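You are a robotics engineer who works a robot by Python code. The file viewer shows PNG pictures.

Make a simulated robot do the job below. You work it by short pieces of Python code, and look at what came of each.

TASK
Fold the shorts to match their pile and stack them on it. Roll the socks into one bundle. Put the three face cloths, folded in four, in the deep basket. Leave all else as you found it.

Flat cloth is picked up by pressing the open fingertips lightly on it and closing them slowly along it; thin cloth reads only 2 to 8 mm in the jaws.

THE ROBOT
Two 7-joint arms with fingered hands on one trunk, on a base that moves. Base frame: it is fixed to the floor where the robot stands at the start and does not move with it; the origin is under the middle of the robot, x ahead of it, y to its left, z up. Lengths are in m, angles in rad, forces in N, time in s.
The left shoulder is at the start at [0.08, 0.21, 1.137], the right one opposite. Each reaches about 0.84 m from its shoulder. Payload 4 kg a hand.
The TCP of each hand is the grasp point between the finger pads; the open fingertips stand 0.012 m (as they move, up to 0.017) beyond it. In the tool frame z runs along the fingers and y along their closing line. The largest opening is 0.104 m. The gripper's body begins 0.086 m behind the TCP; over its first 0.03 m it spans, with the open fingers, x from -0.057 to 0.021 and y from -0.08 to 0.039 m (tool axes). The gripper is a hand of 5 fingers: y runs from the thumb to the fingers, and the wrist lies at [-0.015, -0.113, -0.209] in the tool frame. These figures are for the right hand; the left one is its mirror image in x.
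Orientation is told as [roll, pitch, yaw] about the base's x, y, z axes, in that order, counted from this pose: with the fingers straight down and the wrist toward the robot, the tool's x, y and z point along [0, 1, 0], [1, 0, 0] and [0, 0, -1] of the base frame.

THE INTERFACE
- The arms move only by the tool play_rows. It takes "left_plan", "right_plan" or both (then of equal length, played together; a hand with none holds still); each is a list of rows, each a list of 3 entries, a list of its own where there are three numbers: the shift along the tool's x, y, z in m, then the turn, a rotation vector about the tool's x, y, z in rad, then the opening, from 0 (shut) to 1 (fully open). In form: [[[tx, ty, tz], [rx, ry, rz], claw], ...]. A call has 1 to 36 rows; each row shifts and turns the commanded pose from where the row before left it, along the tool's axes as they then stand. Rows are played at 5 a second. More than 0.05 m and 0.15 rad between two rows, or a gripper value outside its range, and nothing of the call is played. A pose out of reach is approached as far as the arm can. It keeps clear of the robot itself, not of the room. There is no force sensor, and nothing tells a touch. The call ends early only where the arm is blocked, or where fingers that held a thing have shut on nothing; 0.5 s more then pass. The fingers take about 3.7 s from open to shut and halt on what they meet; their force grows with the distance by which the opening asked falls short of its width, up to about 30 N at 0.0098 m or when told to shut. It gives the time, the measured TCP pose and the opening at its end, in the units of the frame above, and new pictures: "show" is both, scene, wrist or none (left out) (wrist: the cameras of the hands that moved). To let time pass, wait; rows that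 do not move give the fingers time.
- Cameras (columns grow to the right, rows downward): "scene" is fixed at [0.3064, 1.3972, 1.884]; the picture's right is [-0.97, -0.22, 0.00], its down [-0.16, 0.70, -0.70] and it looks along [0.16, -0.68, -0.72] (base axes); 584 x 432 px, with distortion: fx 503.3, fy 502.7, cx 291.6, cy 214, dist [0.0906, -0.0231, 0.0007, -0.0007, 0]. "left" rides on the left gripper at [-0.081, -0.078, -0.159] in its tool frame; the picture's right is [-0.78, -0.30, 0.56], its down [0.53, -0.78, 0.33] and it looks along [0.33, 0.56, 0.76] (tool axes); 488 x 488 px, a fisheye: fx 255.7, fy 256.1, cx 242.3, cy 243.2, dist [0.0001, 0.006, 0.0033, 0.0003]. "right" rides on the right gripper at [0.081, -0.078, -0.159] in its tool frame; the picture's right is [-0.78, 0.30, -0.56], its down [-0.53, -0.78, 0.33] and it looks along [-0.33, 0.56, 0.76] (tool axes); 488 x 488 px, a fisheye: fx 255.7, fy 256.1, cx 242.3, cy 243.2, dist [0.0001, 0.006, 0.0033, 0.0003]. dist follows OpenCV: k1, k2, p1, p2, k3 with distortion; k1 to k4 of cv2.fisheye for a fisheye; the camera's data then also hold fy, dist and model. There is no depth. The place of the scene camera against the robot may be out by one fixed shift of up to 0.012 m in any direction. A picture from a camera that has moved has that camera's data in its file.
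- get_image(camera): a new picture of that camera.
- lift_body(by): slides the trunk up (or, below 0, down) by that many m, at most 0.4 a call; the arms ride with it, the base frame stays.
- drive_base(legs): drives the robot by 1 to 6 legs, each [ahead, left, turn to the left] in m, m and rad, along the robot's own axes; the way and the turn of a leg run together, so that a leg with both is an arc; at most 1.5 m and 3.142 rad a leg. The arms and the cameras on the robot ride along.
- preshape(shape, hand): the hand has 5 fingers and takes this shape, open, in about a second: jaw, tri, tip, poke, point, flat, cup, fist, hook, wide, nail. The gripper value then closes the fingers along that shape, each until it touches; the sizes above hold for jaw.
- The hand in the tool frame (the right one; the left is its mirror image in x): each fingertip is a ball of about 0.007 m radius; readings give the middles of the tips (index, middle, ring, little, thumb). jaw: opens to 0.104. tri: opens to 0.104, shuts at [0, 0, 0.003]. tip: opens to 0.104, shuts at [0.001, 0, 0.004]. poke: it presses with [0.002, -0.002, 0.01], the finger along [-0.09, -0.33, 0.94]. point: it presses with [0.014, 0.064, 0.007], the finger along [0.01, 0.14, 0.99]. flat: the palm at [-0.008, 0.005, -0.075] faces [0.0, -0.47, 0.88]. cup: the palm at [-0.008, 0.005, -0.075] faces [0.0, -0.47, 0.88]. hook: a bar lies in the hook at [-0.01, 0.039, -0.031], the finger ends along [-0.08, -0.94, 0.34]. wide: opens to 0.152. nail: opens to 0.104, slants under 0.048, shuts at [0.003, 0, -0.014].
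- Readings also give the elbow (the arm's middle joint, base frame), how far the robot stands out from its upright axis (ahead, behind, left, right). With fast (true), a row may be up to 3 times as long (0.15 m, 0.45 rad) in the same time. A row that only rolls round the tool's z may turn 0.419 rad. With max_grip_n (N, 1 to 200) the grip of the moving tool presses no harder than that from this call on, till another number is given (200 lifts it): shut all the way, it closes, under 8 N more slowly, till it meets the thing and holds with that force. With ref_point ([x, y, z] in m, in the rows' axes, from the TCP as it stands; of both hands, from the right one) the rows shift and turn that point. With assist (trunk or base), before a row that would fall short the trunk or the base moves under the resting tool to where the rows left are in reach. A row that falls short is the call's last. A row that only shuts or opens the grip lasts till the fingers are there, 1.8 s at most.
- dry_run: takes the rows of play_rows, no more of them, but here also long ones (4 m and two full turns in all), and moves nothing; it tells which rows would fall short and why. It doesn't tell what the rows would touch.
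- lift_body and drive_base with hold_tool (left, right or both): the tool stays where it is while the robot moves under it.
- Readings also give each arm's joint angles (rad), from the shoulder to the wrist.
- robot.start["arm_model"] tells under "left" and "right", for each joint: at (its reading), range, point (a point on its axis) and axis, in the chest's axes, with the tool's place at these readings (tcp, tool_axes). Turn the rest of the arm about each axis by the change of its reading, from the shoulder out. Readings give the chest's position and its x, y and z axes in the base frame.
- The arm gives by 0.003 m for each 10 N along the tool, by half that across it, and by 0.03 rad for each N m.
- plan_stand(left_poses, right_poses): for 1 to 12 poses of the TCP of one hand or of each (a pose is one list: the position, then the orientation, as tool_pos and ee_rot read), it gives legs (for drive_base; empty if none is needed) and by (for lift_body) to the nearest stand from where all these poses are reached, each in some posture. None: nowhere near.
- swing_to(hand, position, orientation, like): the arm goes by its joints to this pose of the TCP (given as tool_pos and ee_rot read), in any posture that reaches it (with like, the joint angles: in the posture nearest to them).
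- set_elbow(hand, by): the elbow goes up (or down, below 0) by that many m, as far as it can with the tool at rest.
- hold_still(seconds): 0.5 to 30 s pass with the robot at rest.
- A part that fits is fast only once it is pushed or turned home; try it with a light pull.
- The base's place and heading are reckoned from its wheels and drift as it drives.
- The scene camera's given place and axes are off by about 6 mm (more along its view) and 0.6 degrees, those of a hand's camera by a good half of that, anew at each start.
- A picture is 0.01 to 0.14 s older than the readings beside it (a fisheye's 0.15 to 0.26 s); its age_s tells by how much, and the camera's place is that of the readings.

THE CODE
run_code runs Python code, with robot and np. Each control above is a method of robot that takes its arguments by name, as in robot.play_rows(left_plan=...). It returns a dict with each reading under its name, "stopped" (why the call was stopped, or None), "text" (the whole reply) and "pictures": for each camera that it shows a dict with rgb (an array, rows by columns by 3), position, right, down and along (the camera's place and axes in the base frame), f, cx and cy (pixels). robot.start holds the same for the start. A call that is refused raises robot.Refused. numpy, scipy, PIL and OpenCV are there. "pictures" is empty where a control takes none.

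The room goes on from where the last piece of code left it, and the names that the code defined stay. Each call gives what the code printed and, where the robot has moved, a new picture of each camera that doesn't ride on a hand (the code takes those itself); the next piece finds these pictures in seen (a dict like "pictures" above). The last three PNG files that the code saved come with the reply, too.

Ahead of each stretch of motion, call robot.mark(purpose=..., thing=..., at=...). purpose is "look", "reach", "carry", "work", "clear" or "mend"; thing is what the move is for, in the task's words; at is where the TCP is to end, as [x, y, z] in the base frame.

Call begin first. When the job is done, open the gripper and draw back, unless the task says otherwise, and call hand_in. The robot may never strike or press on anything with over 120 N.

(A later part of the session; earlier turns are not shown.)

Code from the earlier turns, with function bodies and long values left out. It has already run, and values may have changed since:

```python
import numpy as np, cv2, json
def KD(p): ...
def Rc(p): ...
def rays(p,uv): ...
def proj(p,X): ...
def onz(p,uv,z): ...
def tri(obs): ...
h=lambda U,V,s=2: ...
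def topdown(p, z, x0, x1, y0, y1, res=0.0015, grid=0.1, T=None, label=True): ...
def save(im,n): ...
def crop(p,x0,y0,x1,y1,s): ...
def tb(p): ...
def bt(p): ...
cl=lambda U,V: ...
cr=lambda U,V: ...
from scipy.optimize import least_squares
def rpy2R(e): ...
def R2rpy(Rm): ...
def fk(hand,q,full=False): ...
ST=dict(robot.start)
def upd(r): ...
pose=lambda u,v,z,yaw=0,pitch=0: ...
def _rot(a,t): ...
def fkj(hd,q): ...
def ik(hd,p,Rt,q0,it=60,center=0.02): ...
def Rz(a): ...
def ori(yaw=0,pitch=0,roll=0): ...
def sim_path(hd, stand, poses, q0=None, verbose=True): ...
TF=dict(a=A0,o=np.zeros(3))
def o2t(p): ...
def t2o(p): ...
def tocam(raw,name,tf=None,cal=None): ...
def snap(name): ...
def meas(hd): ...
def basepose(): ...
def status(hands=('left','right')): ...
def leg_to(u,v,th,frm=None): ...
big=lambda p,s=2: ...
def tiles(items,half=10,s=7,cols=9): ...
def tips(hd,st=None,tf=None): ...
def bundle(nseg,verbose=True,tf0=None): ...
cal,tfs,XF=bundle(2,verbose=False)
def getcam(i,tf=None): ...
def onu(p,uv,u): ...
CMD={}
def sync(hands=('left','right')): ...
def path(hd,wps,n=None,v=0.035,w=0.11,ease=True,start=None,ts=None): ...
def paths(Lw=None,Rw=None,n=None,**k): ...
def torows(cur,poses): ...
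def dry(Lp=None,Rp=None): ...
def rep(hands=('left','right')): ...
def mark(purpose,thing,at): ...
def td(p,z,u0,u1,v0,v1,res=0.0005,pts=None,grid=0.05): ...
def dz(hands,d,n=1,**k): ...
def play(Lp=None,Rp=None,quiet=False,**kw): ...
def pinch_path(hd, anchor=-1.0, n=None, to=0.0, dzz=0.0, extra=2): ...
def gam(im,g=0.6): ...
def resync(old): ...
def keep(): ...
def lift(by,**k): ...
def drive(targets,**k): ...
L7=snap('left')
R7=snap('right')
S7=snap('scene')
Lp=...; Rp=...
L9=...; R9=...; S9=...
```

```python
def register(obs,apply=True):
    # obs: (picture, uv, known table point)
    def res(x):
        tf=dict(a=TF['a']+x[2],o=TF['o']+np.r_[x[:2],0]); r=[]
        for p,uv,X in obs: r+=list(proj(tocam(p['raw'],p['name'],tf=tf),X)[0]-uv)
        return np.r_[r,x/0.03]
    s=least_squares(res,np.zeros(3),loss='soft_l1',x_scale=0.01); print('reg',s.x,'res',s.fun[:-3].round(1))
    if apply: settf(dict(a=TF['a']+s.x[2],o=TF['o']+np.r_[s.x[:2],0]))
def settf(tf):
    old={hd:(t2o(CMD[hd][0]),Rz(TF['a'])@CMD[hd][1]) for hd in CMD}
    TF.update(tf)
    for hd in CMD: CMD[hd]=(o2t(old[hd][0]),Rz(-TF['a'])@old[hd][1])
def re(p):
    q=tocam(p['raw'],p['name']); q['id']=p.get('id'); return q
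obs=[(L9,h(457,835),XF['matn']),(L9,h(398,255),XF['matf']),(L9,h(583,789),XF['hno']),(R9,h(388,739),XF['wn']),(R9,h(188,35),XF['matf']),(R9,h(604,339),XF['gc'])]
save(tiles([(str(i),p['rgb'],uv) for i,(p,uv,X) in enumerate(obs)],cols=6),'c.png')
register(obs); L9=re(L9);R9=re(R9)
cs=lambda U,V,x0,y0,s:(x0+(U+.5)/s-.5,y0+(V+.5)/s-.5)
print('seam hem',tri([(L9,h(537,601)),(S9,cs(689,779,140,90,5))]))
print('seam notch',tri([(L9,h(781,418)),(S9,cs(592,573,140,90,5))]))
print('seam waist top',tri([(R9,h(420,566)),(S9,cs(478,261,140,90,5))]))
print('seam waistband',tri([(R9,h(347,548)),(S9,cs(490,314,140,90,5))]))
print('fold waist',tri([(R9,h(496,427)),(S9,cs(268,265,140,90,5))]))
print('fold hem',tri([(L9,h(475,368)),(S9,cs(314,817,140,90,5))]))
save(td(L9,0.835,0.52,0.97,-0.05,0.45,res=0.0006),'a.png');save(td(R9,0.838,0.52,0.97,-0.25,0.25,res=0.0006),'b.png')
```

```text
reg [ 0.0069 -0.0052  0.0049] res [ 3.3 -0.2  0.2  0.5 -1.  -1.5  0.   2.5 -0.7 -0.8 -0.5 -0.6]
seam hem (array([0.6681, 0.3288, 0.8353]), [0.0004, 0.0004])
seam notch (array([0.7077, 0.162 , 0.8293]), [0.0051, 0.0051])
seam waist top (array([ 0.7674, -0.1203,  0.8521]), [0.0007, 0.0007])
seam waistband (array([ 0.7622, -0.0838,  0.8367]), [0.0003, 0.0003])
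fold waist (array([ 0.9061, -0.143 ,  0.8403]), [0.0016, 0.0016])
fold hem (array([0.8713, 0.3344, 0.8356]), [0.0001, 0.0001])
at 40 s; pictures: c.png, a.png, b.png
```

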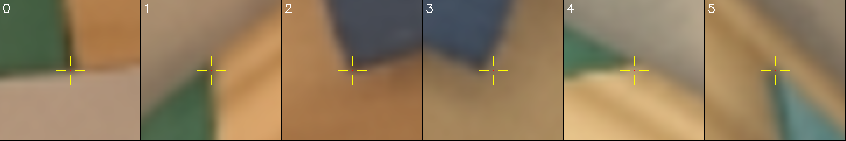

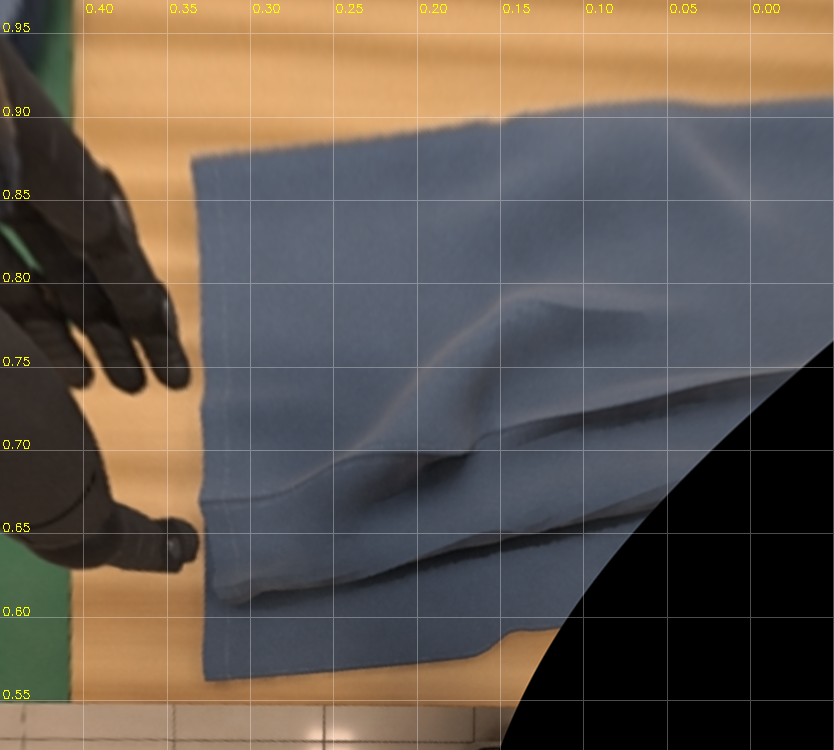

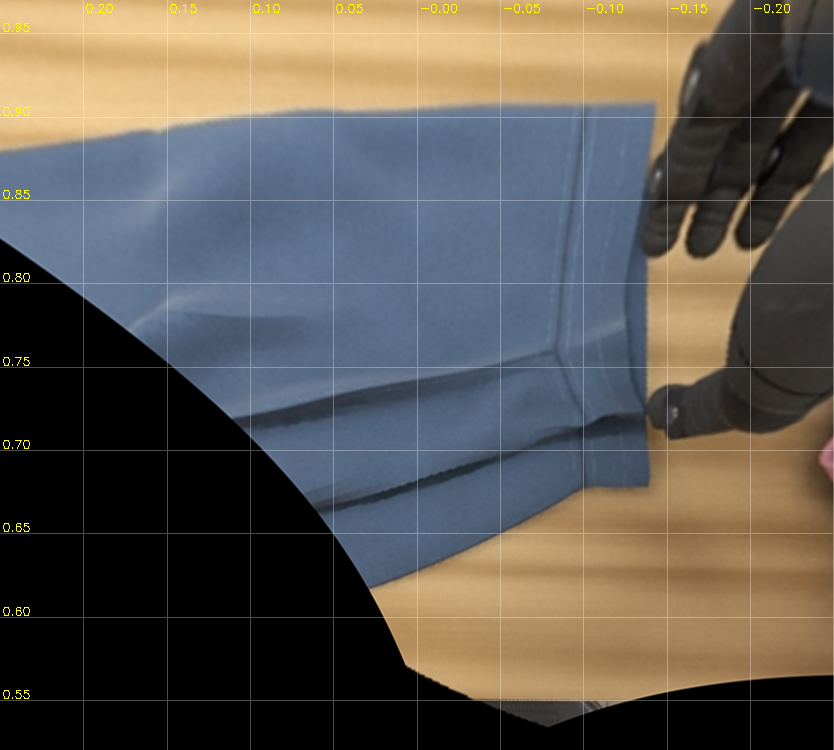

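```python
mark('reach','shorts',[0.671,0.298,0.836])
Lp,Rp=paths([((0.672,0.298,0.875),ori(0,-0.035),0.33),((0.672,0.298,0.8355),None,0.33)],[((0.763,-0.098,0.875),ori(0,-0.03),0.33),((0.763,-0.098,0.8365),None,0.33)],n=8)
play(Lp,Rp)
La=snap('left');Ra=snap('right')
mark('work','shorts',[0.671,0.298,0.836])
play(pinch_path('left',anchor=0),pinch_path('right',anchor=0),max_grip_n=10)
print(ST['left_fingertips'],ST['right_fingertips'])
Lb=snap('left');Rb=snap('right')
cL=lambda p:gam(crop(p,160,190,340,390,3.3),0.7); cR=lambda p:gam(crop(p,140,190,320,390,3.3),0.7)
save(np.hstack([cL(La),cL(Lb)]),'a.png');save(np.hstack([cR(Ra),cR(Rb)]),'b.png')
```

```text
l t=41.5 p [0.6709 0.2977 0.8379] d(mm) [-1.1 -0.3  2.4] dR [0.002 0.004 0.   ] gap 0.036 tipz [0.8276 0.8279 0.832  0.8439 0.8275] elb [0.28 0.25 0.92]
r t=41.5 p [ 0.7628 -0.0984  0.8386] d(mm) [-0.2 -0.4  2.1] dR [ 0.005 -0.001  0.003] gap 0.0356 tipz [0.8287 0.8285 0.8312 0.8442 0.8274] elb [ 0.35 -0.07  1.02]
l t=44.2 p [0.6711 0.2976 0.838 ] d(mm) [-0.9 -0.4  2.5] dR [0.002 0.004 0.   ] gap 0.0036 tipz [0.8268 0.8283 0.8315 0.8431 0.8294] elb [0.28 0.25 0.92]
r t=44.2 p [ 0.763  -0.0982  0.8383] d(mm) [ 0.  -0.2  1.8] dR [ 0.007 -0.001  0.003] gap 0.0079 tipz [0.8291 0.8288 0.8315 0.8437 0.8296] elb [ 0.35 -0.07  1.02]
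[[-0.0056, 0.0073, 0.0044], [0.011, 0.0073, 0.0029], [0.0283, 0.0052, -0.0003], [0.043, 0.0057, -0.0118], [0.0005, -0.0066, 0.0014]] [[0.0055, 0.0097, 0.0025], [-0.0116, 0.01, 0.0027], [-0.027, 0.0057, -0.0002], [-0.043, 0.0082, -0.0125], [0.001, -0.005, 0.0016]]
at 44 s; pictures: scene, a.png, b.png
```

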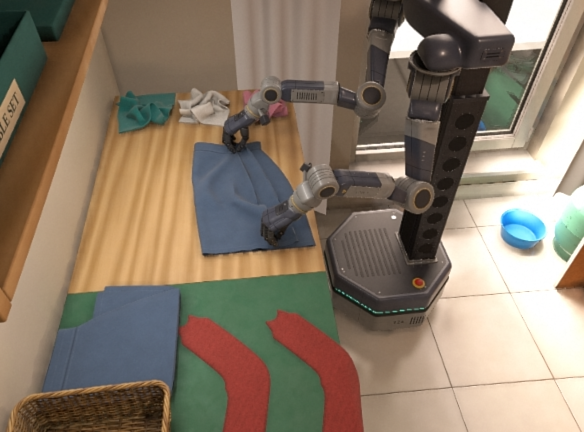

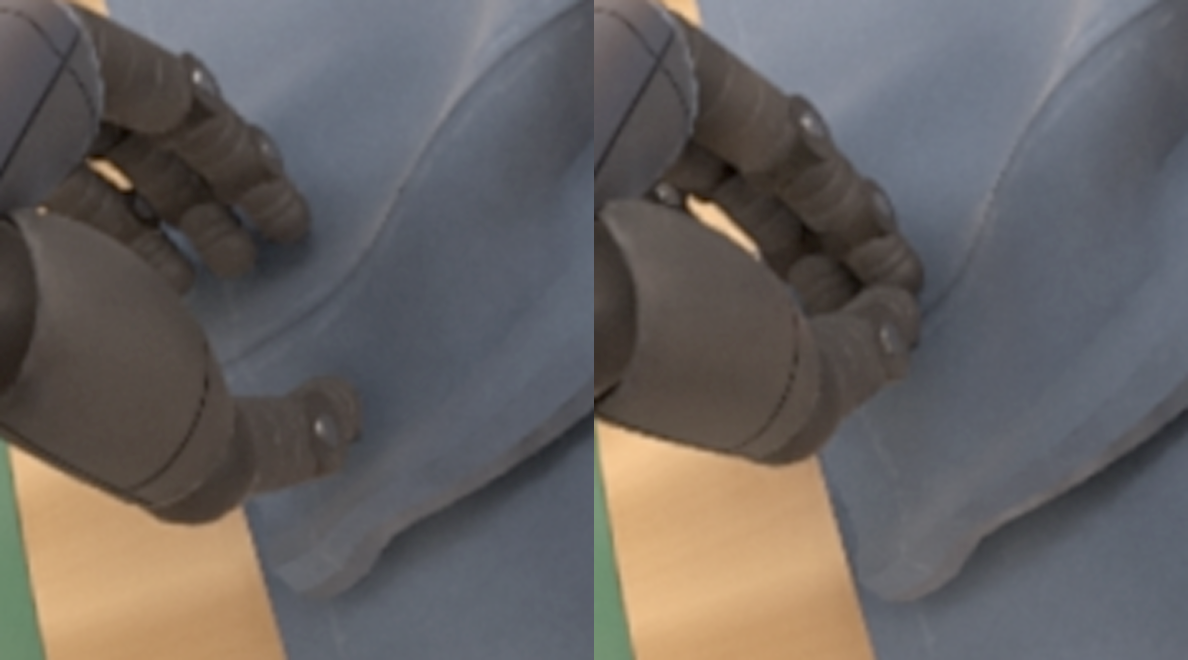

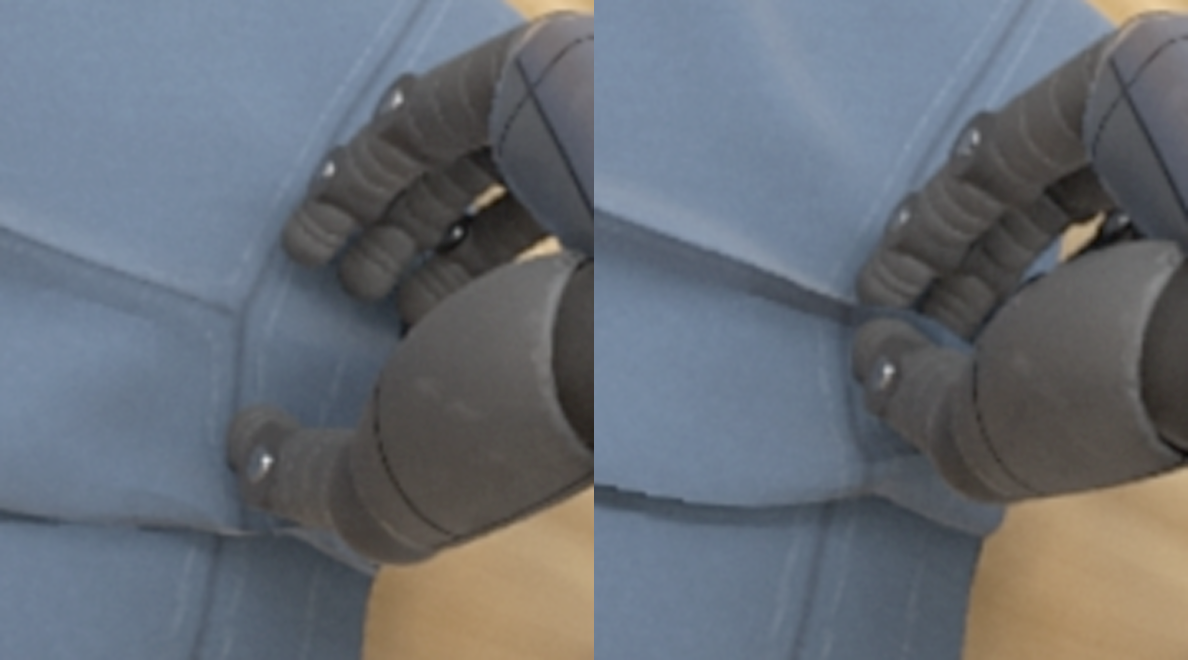

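```python
mark('mend','shorts',[0.672,0.298,0.832])
play(path('left',[((0.672,0.298,0.841),None,0.1),((0.672,0.298,0.841),None,0.38),((0.672,0.298,0.8315),None,0.38)],n=9,ts=[0.2,0.78,1],ease=False))
print(ST['left_fingertips'])
La=snap('left')
```

```text
l t=47.7 p [0.671  0.2978 0.8358] d(mm) [-1.  -0.2  4.3] dR [0.002 0.002 0.   ] gap 0.0393 tipz [0.8253 0.8255 0.8297 0.8425 0.8257] elb [0.28 0.25 0.92]
[[-0.0065, 0.0252, 0.0043], [0.0115, 0.0267, 0.0042], [0.028, 0.0273, 0.0001], [0.0436, 0.0289, -0.0127], [-0.0001, -0.0271, 0.0022]]
at 48 s; pictures: scene
```

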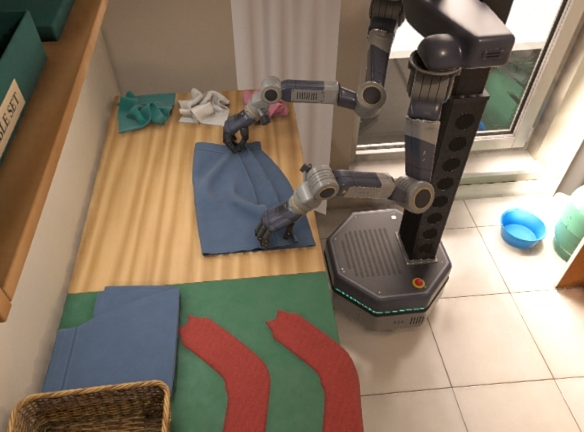

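```python
play(pinch_path('left',anchor=0),max_grip_n=10)
print(ST['left_fingertips'])
Lb=snap('left')
save(np.hstack([cL(La),cL(Lb)]),'a.png')
```

```text
l t=50.8 p [0.6715 0.2975 0.8352] d(mm) [-0.5 -0.5  3.7] dR [ 0. -0.  0.] gap 0.0112 tipz [0.8257 0.8252 0.8287 0.8414 0.8279] elb [0.28 0.25 0.92]
[[-0.0064, 0.0102, 0.0029], [0.0103, 0.0116, 0.0034], [0.0269, 0.0082, -0.0002], [0.0432, 0.0111, -0.0128], [-0.0011, -0.0054, 0.0001]]
at 51 s; pictures: scene, a.png
```

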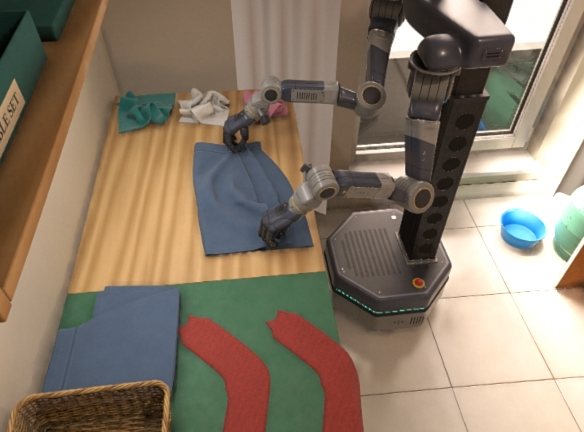

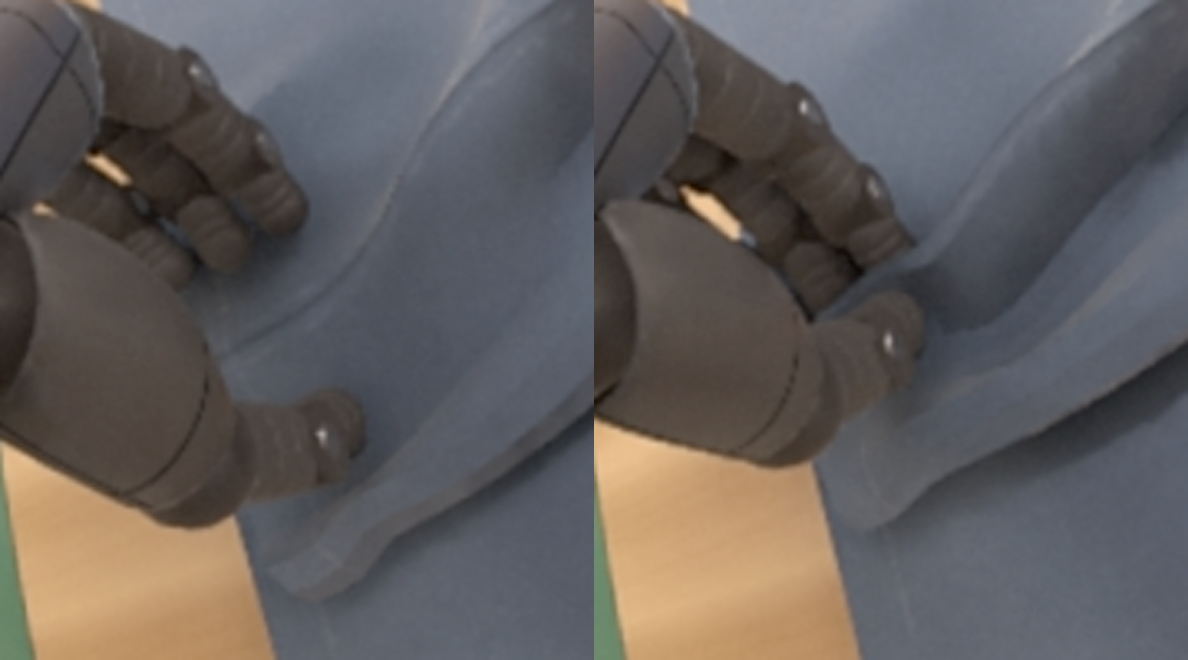

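```python
mark('work','shorts',[0.575,0.298,0.85])
Lp,Rp=paths([((0.685,0.298,0.92),ori(0,-0.1),0),((0.735,0.298,1.04),ori(0,-0.3),0)],[((0.768,-0.098,0.89),ori(0,-0.1),0),((0.795,-0.098,0.970),ori(0,-0.3),0)],n=10)
if dry(Lp,Rp):
    play(Lp,Rp,max_grip_n=12)
    La=snap('left');Ra=snap('right');Sa=snap('scene')
    save(gam(big(La),0.8),'a.png');save(gam(big(Ra),0.8),'b.png');save(crop(Sa,140,90,360,290,5),'c.png')
```

```text
DRY: every row is in reach
l t=53.2 p [0.7344 0.297  1.0421] d(mm) [-0.6 -1.   2.1] dR [-0.003 -0.002 -0.001] gap 0.0086 tipz [1.0354 1.0352 1.0371 1.0489 1.0336] elb [0.36 0.32 0.99]
r t=53.2 p [ 0.7945 -0.0991  0.9715] d(mm) [-0.5 -1.1  1.5] dR [ 0.002 -0.005  0.001] gap 0.0017 tipz [0.9636 0.9626 0.9638 0.9775 0.9617] elb [ 0.34 -0.05  1.04]
at 54 s; pictures: scene, a.png, b.png, c.png
```

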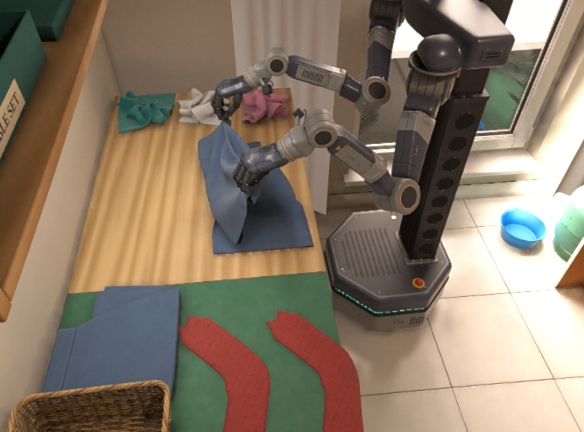

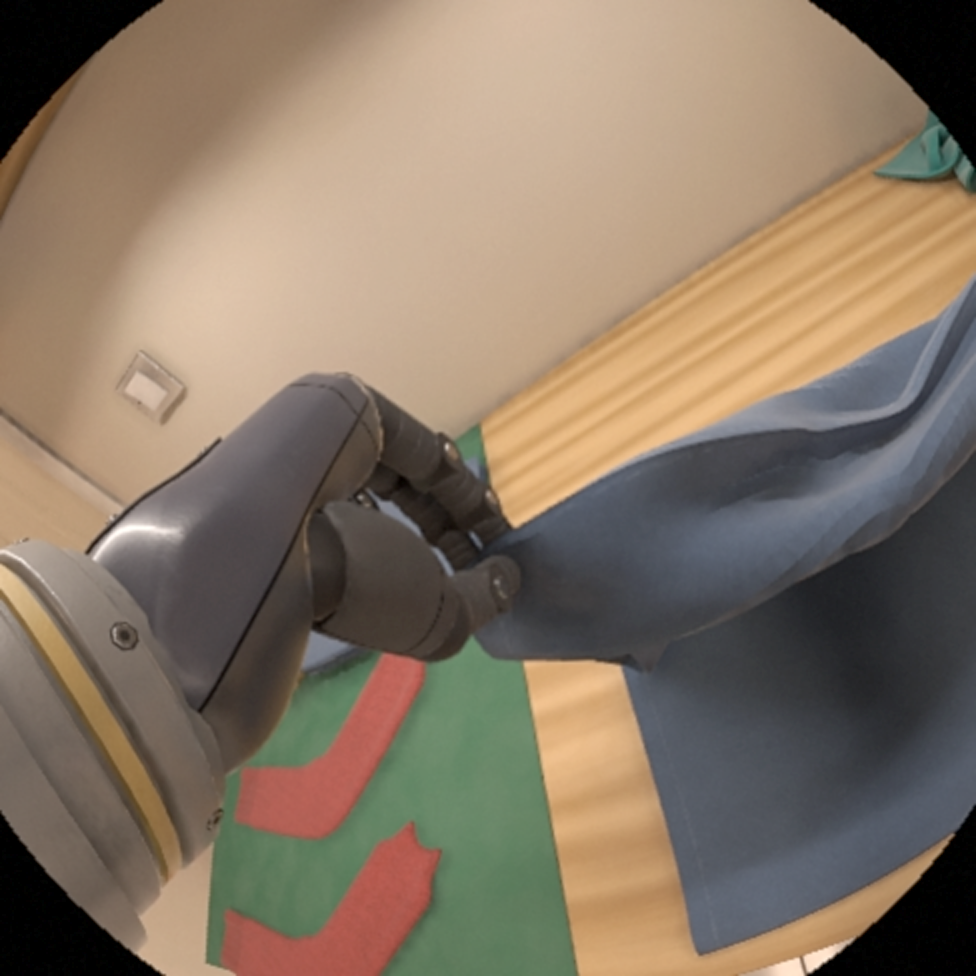

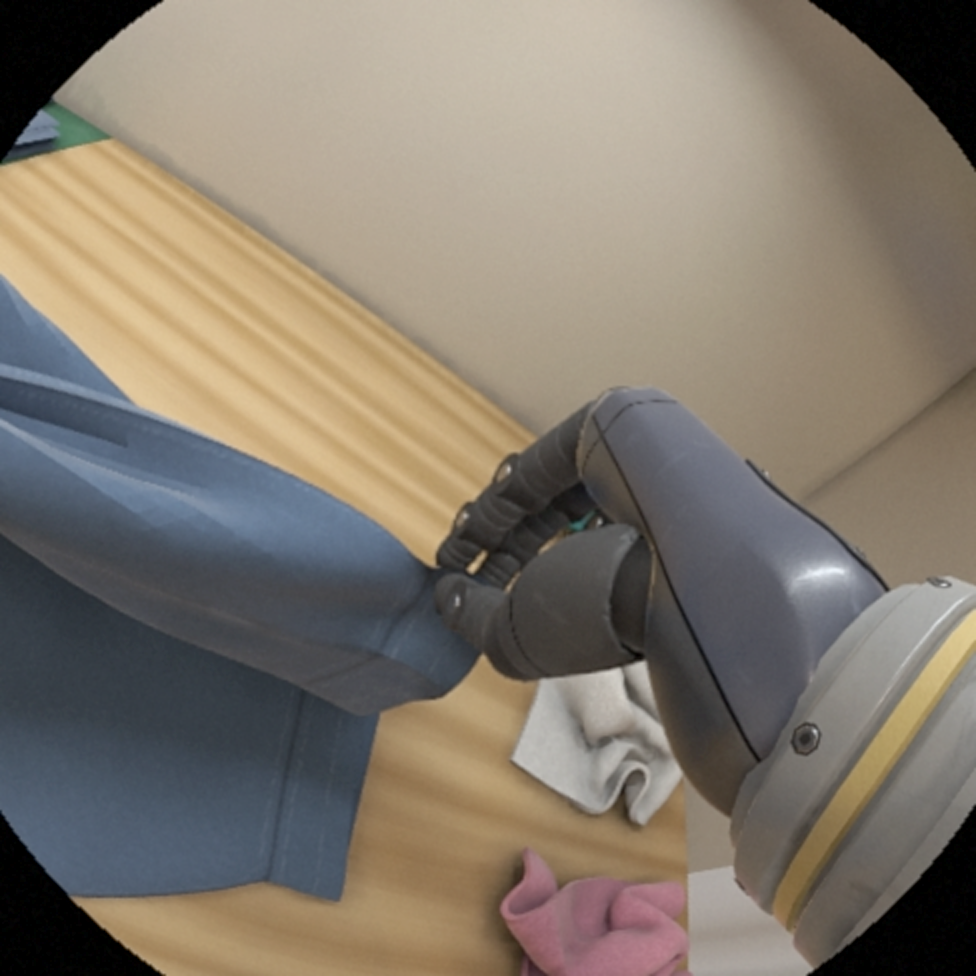

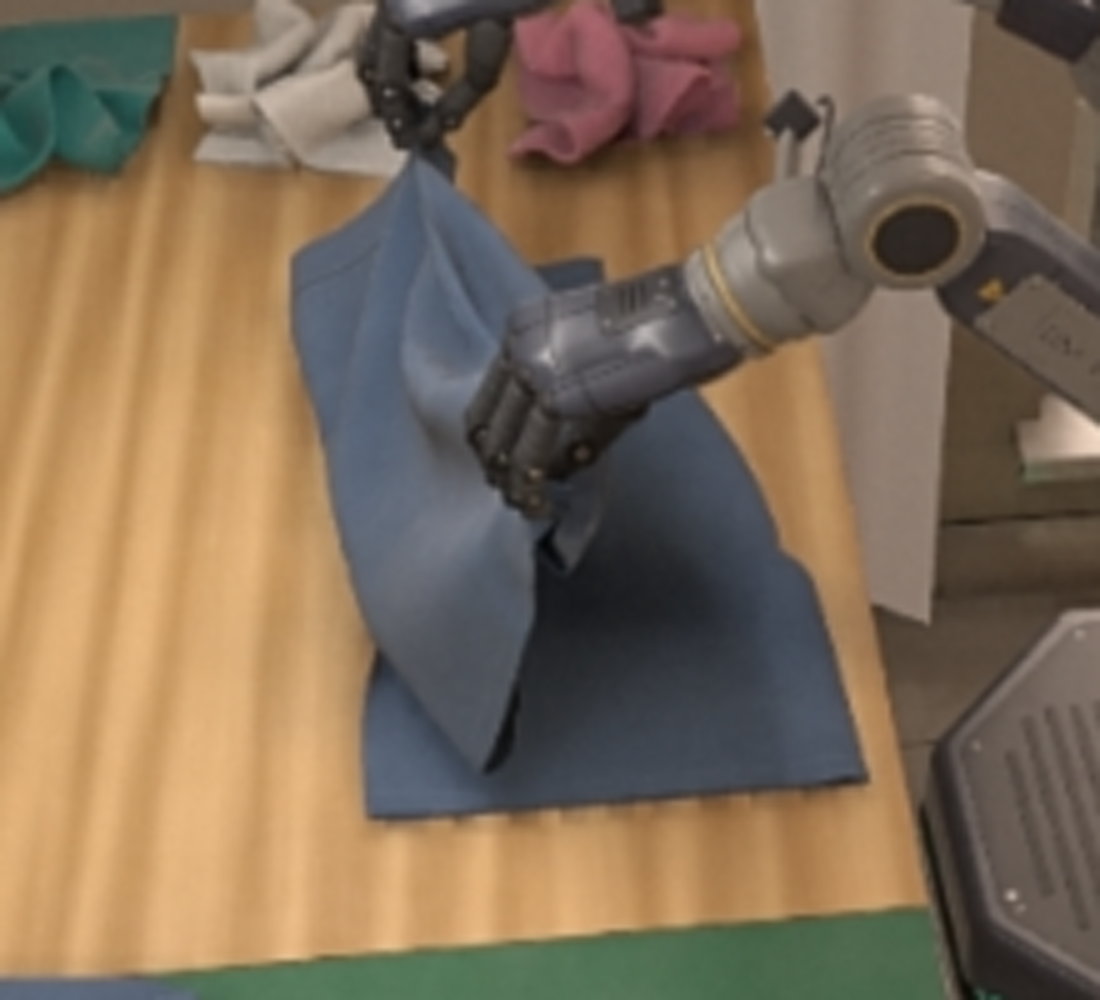

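```python
print('corner',tri([(La,h(650,673)),(Sa,cs(488,772,140,90,5))]))
print('flap',tri([(La,h(490,655)),(Sa,cs(570,572,140,90,5))]))
save(gam(crop(Sa,215,160,285,255,10),0.6),'a.png'); save(gam(crop(La,210,220,400,360,6),0.6),'b.png')
```

```text
corner (array([0.773 , 0.31  , 0.8292]), [0.0054, 0.0054])
flap (array([0.7263, 0.3299, 1.0025]), [0.0005, 0.0005])
at 54 s; pictures: a.png, b.png
```

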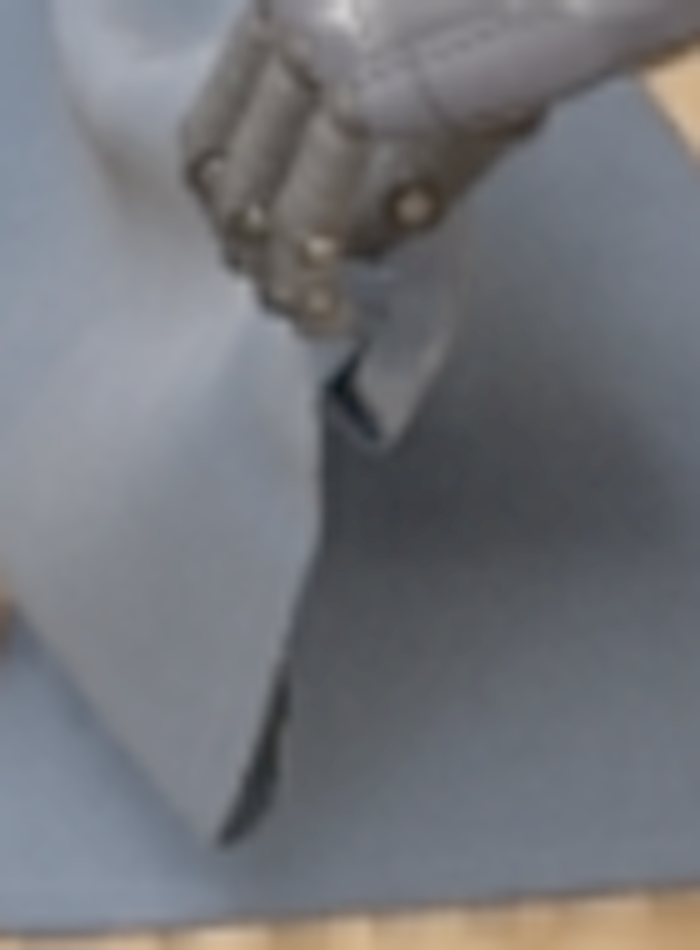

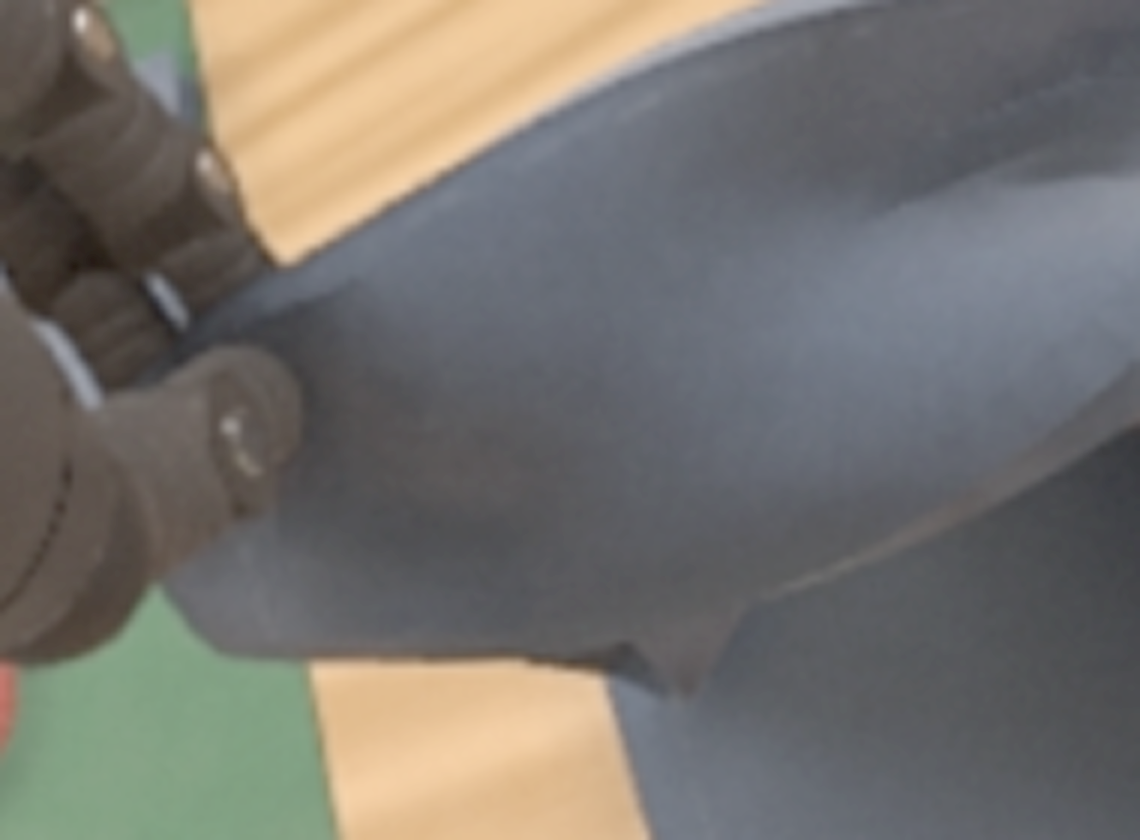

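```python
mark('mend','shorts',[0.675,0.298,0.842])
Lp,Rp=paths([((0.81,0.298,1.05),ori(0,-0.15),0),((0.76,0.298,0.96),ori(0,0),0),((0.675,0.298,0.885),ori(0,0.1),0),((0.675,0.298,0.842),ori(0,0),0)],
            [((0.81,-0.098,0.97),ori(0,-0.3),0),((0.785,-0.098,0.94),ori(0,-0.3),0),((0.745,-0.098,0.90),ori(0,-0.3),0),((0.735,-0.098,0.885),ori(0,-0.3),0)],n=14,ts=[0.22,0.53,0.84,1])
if dry(Lp,Rp):
    play(Lp,Rp)
    La=snap('left')
    play(path('left',[(None,None,0.27)],n=6,ease=False))
    Lb=snap('left');Sa=snap('scene')
    save(np.hstack([cL(La),cL(Lb)]),'a.png');save(gam(big(Lb),0.8),'b.png');save(crop(Sa,140,90,360,290,5),'c.png')
```

```text
DRY: every row is in reach
l t=56.6 p [0.6733 0.2979 0.8451] d(mm) [-1.7 -0.1  3.1] dR [-0.002  0.002 -0.002] gap 0.0086 tipz [0.8351 0.835  0.838  0.8499 0.8369] elb [0.29 0.27 0.93]
r t=56.6 p [ 0.7347 -0.099   0.886 ] d(mm) [-0.3 -1.   1. ] dR [ 0.002 -0.005  0.001] gap 0.0017 tipz [0.8781 0.8771 0.8783 0.892  0.8762] elb [ 0.27 -0.08  0.98]
l t=58.7 p [0.6738 0.2978 0.8442] d(mm) [-1.2 -0.2  2.2] dR [-0.002  0.003 -0.002] gap 0.0281 tipz [0.8338 0.8332 0.8374 0.8493 0.8338] elb [0.29 0.27 0.93]
at 59 s; pictures: scene, a.png, b.png, c.png
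```

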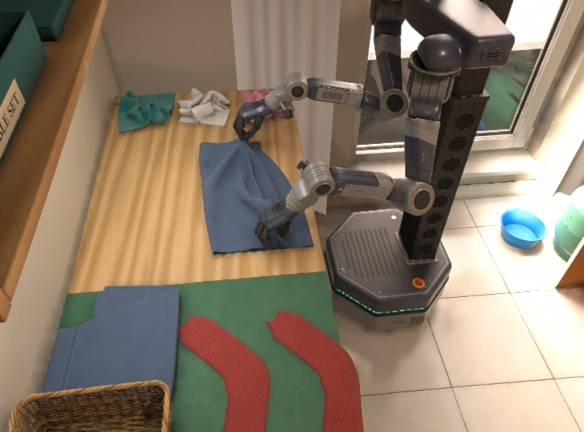

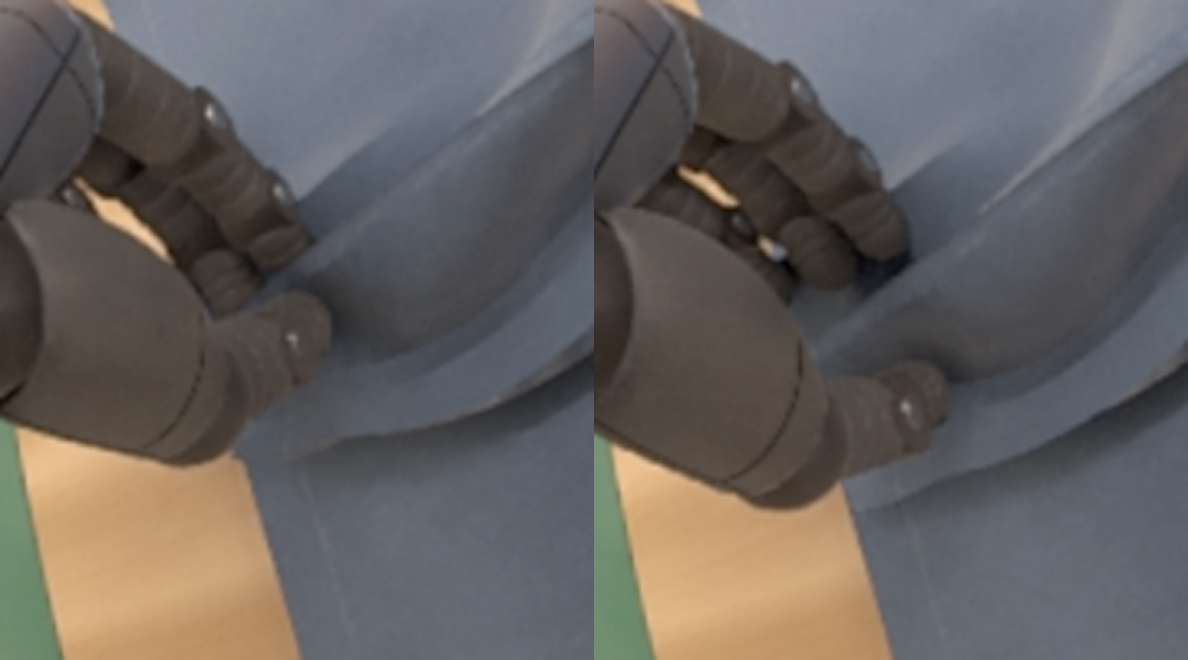

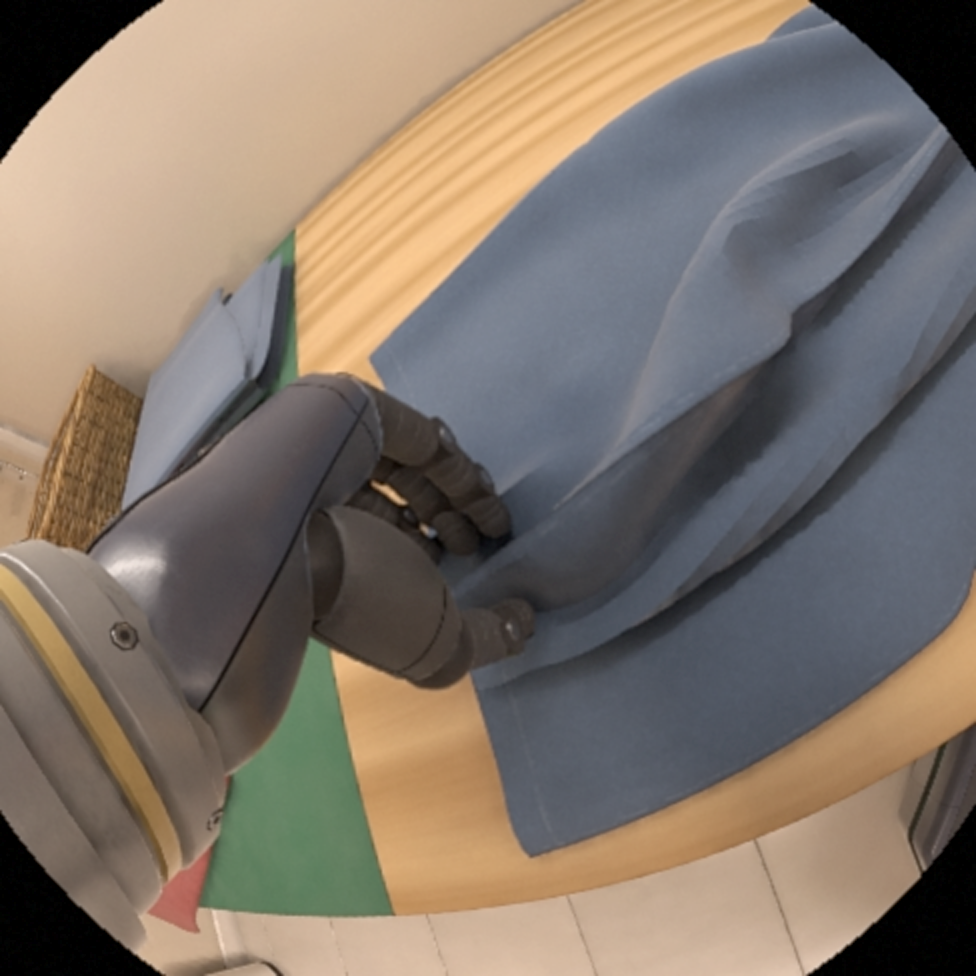

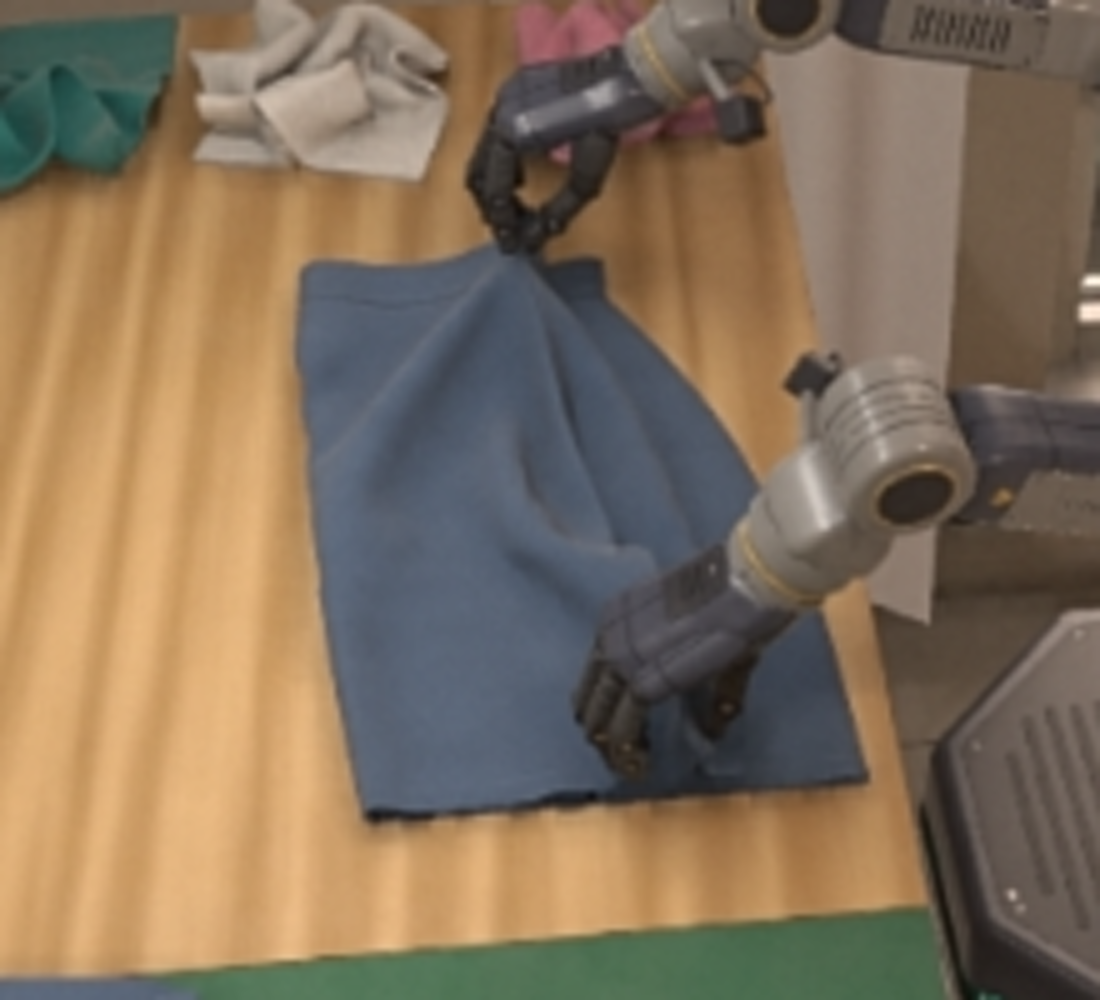

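```python
print('notch',tri([(Lb,h(788,345)),(Sa,cs(648,550,140,90,5))]))
print('notch2',tri([(Lb,h(791,318)),(Sa,cs(610,547,140,90,5))]))
for uv in[(490,560),(560,515),(640,440),(720,385),(787,345)]:
    print(uv,[onz(Lb,h(*uv),z)[0].round(3) for z in(0.845,0.855,0.865)])
save(gam(crop(Sa,225,180,305,260,10),0.6),'a.png'); save(gam(crop(Lb,200,140,440,360,4.5),0.7),'b.png')
```

```text
notch (array([0.6778, 0.167 , 0.8548]), [0.0002, 0.0002])
notch2 (array([0.6976, 0.1507, 0.8401]), [0.0032, 0.0032])
(490, 560) [array([0.677, 0.297, 0.845]), array([0.671, 0.292, 0.855]), array([0.666, 0.287, 0.865])]
(560, 515) [array([0.677, 0.265, 0.845]), array([0.672, 0.262, 0.855]), array([0.666, 0.259, 0.865])]
(640, 440) [array([0.685, 0.227, 0.845]), array([0.679, 0.227, 0.855]), array([0.673, 0.226, 0.865])]
(720, 385) [array([0.685, 0.193, 0.845]), array([0.68 , 0.194, 0.855]), array([0.674, 0.196, 0.865])]
(787, 345) [array([0.683, 0.164, 0.845]), array([0.678, 0.167, 0.855]), array([0.672, 0.171, 0.865])]
at 59 s; pictures: a.png, b.png
```

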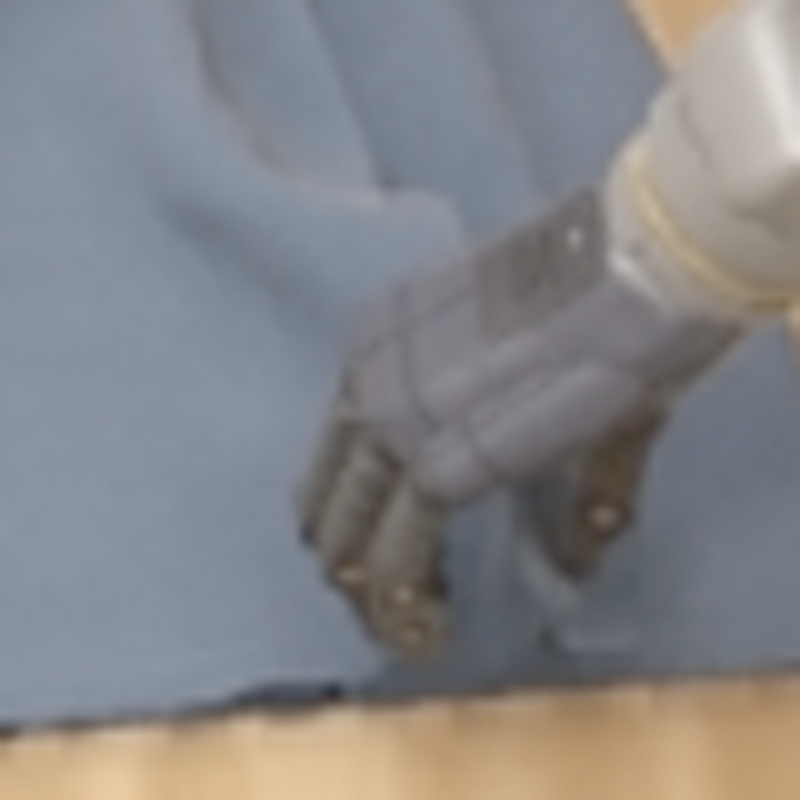

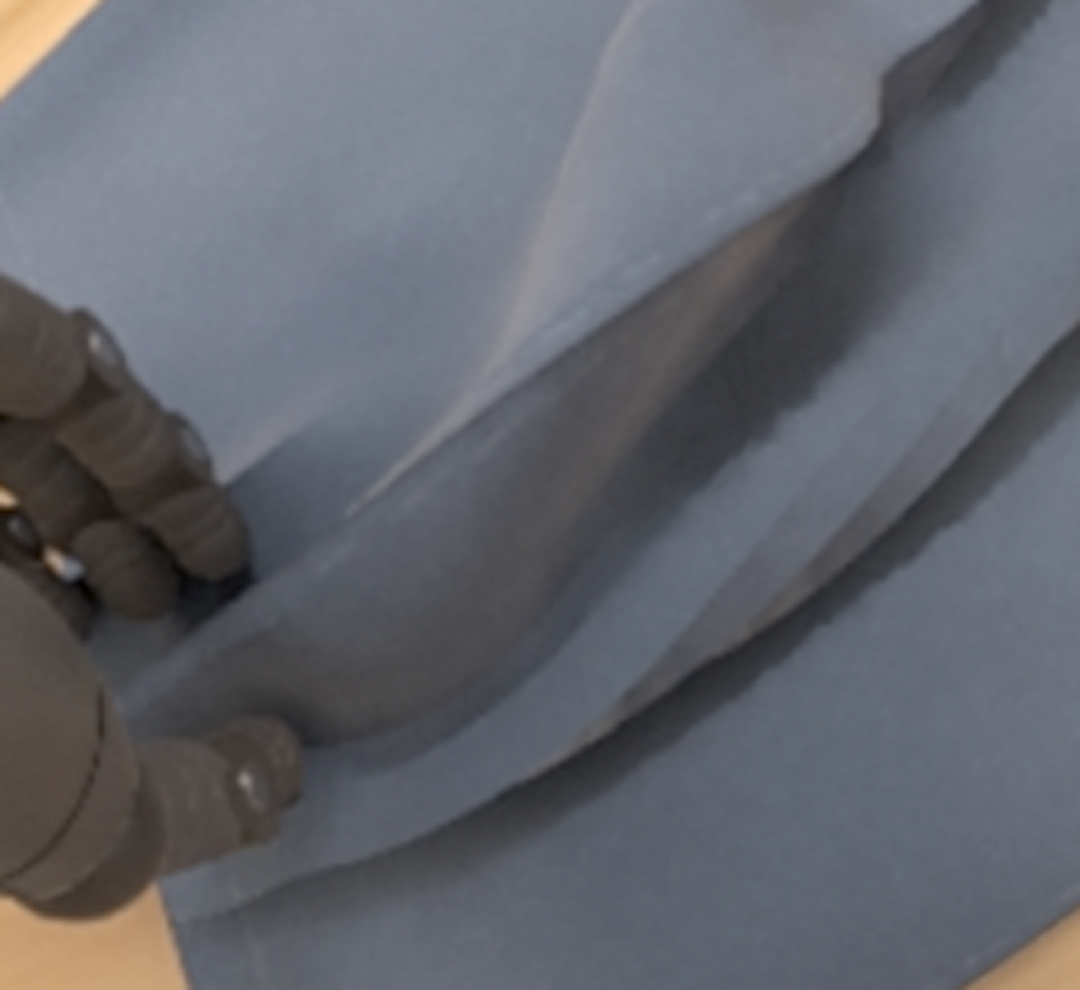

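```python
mark('mend','shorts',[0.69,0.21,0.85])
Lp=path('left',[((0.676,0.29,0.862),ori(0,-0.05),0.33),((0.684,0.235,0.872),ori(0,-0.25),0.38),((0.689,0.212,0.862),ori(0,-0.35),0.38),((0.692,0.21,0.8475),ori(0,-0.35),0.38)],n=8)
play(Lp); La=snap('left')
play(pinch_path('left',anchor=0),max_grip_n=12); Lb=snap('left'); print(ST['left_fingertips'])
save(np.hstack([cL(La),cL(Lb)]),'a.png')
```

```text
l t=60.8 p [0.6904 0.2097 0.8492] d(mm) [-1.6 -0.3  1.7] dR [-0.004  0.004 -0.   ] gap 0.0403 tipz [0.8475 0.8479 0.8505 0.8634 0.8295] elb [0.24 0.16 0.89]
l t=63.9 p [0.6903 0.2097 0.8494] d(mm) [-1.7 -0.3  1.9] dR [-0.004  0.004 -0.   ] gap 0.0069 tipz [0.8432 0.8426 0.8442 0.8561 0.8399] elb [0.24 0.16 0.89]
[[-0.0058, 0.011, 0.0031], [0.0107, 0.0097, 0.0032], [0.0285, 0.0077, 0.0007], [0.041, 0.0077, -0.012], [-0.0011, -0.0039, 0.0013]]
at 64 s; pictures: scene, a.png
```

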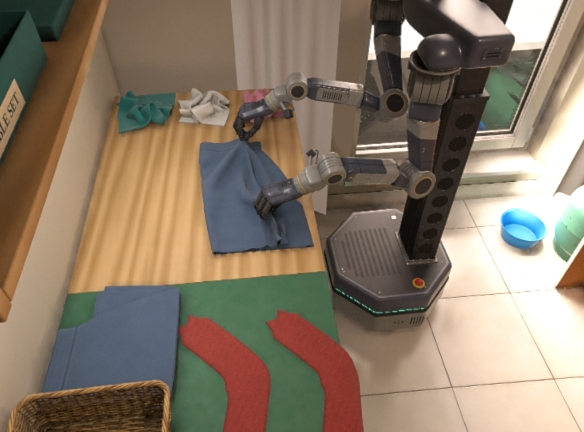

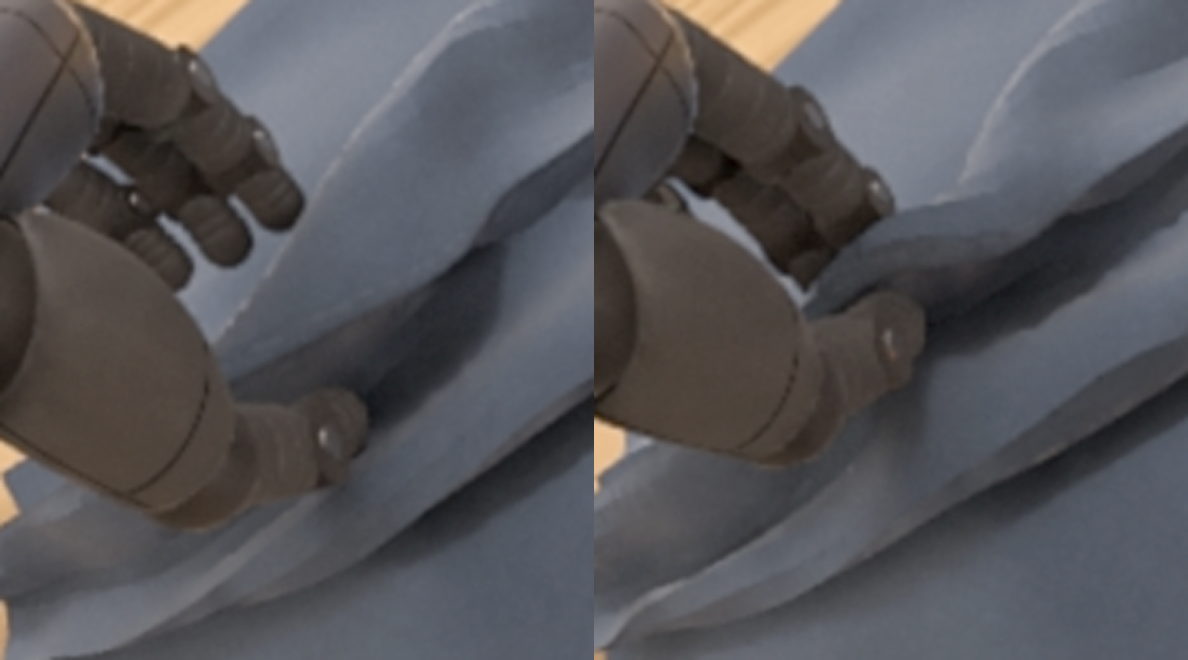

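```python
mark('work','shorts',[0.595,0.21,0.85])
Lp,Rp=paths([((0.70,0.21,0.93),None,0),((0.77,0.21,1.055),ori(0,-0.45),0)],[((0.755,-0.098,0.925),None,0),((0.80,-0.098,0.972),ori(0,-0.4),0)],n=9)
if dry(Lp,Rp):
    play(Lp,Rp)
    La=snap('left');Ra=snap('right');Sa=snap('scene')
    save(gam(big(La),0.8),'a.png');save(gam(big(Ra),0.8),'b.png');save(crop(Sa,140,90,360,290,5),'c.png')
```

```text
DRY: every row is in reach
l t=66.2 p [0.7692 0.2097 1.0568] d(mm) [-0.8 -0.3  1.8] dR [-0.005  0.005  0.001] gap 0.0059 tipz [1.0504 1.05   1.0515 1.0638 1.047 ] elb [0.38 0.3  0.98]
r t=66.2 p [ 0.7999 -0.0995  0.9735] d(mm) [-0.1 -1.5  1.5] dR [ 0.008 -0.005  0.002] gap 0.0017 tipz [0.9667 0.9663 0.9658 0.9793 0.9633] elb [ 0.33 -0.06  1.03]
at 67 s; pictures: scene, a.png, b.png, c.png
```

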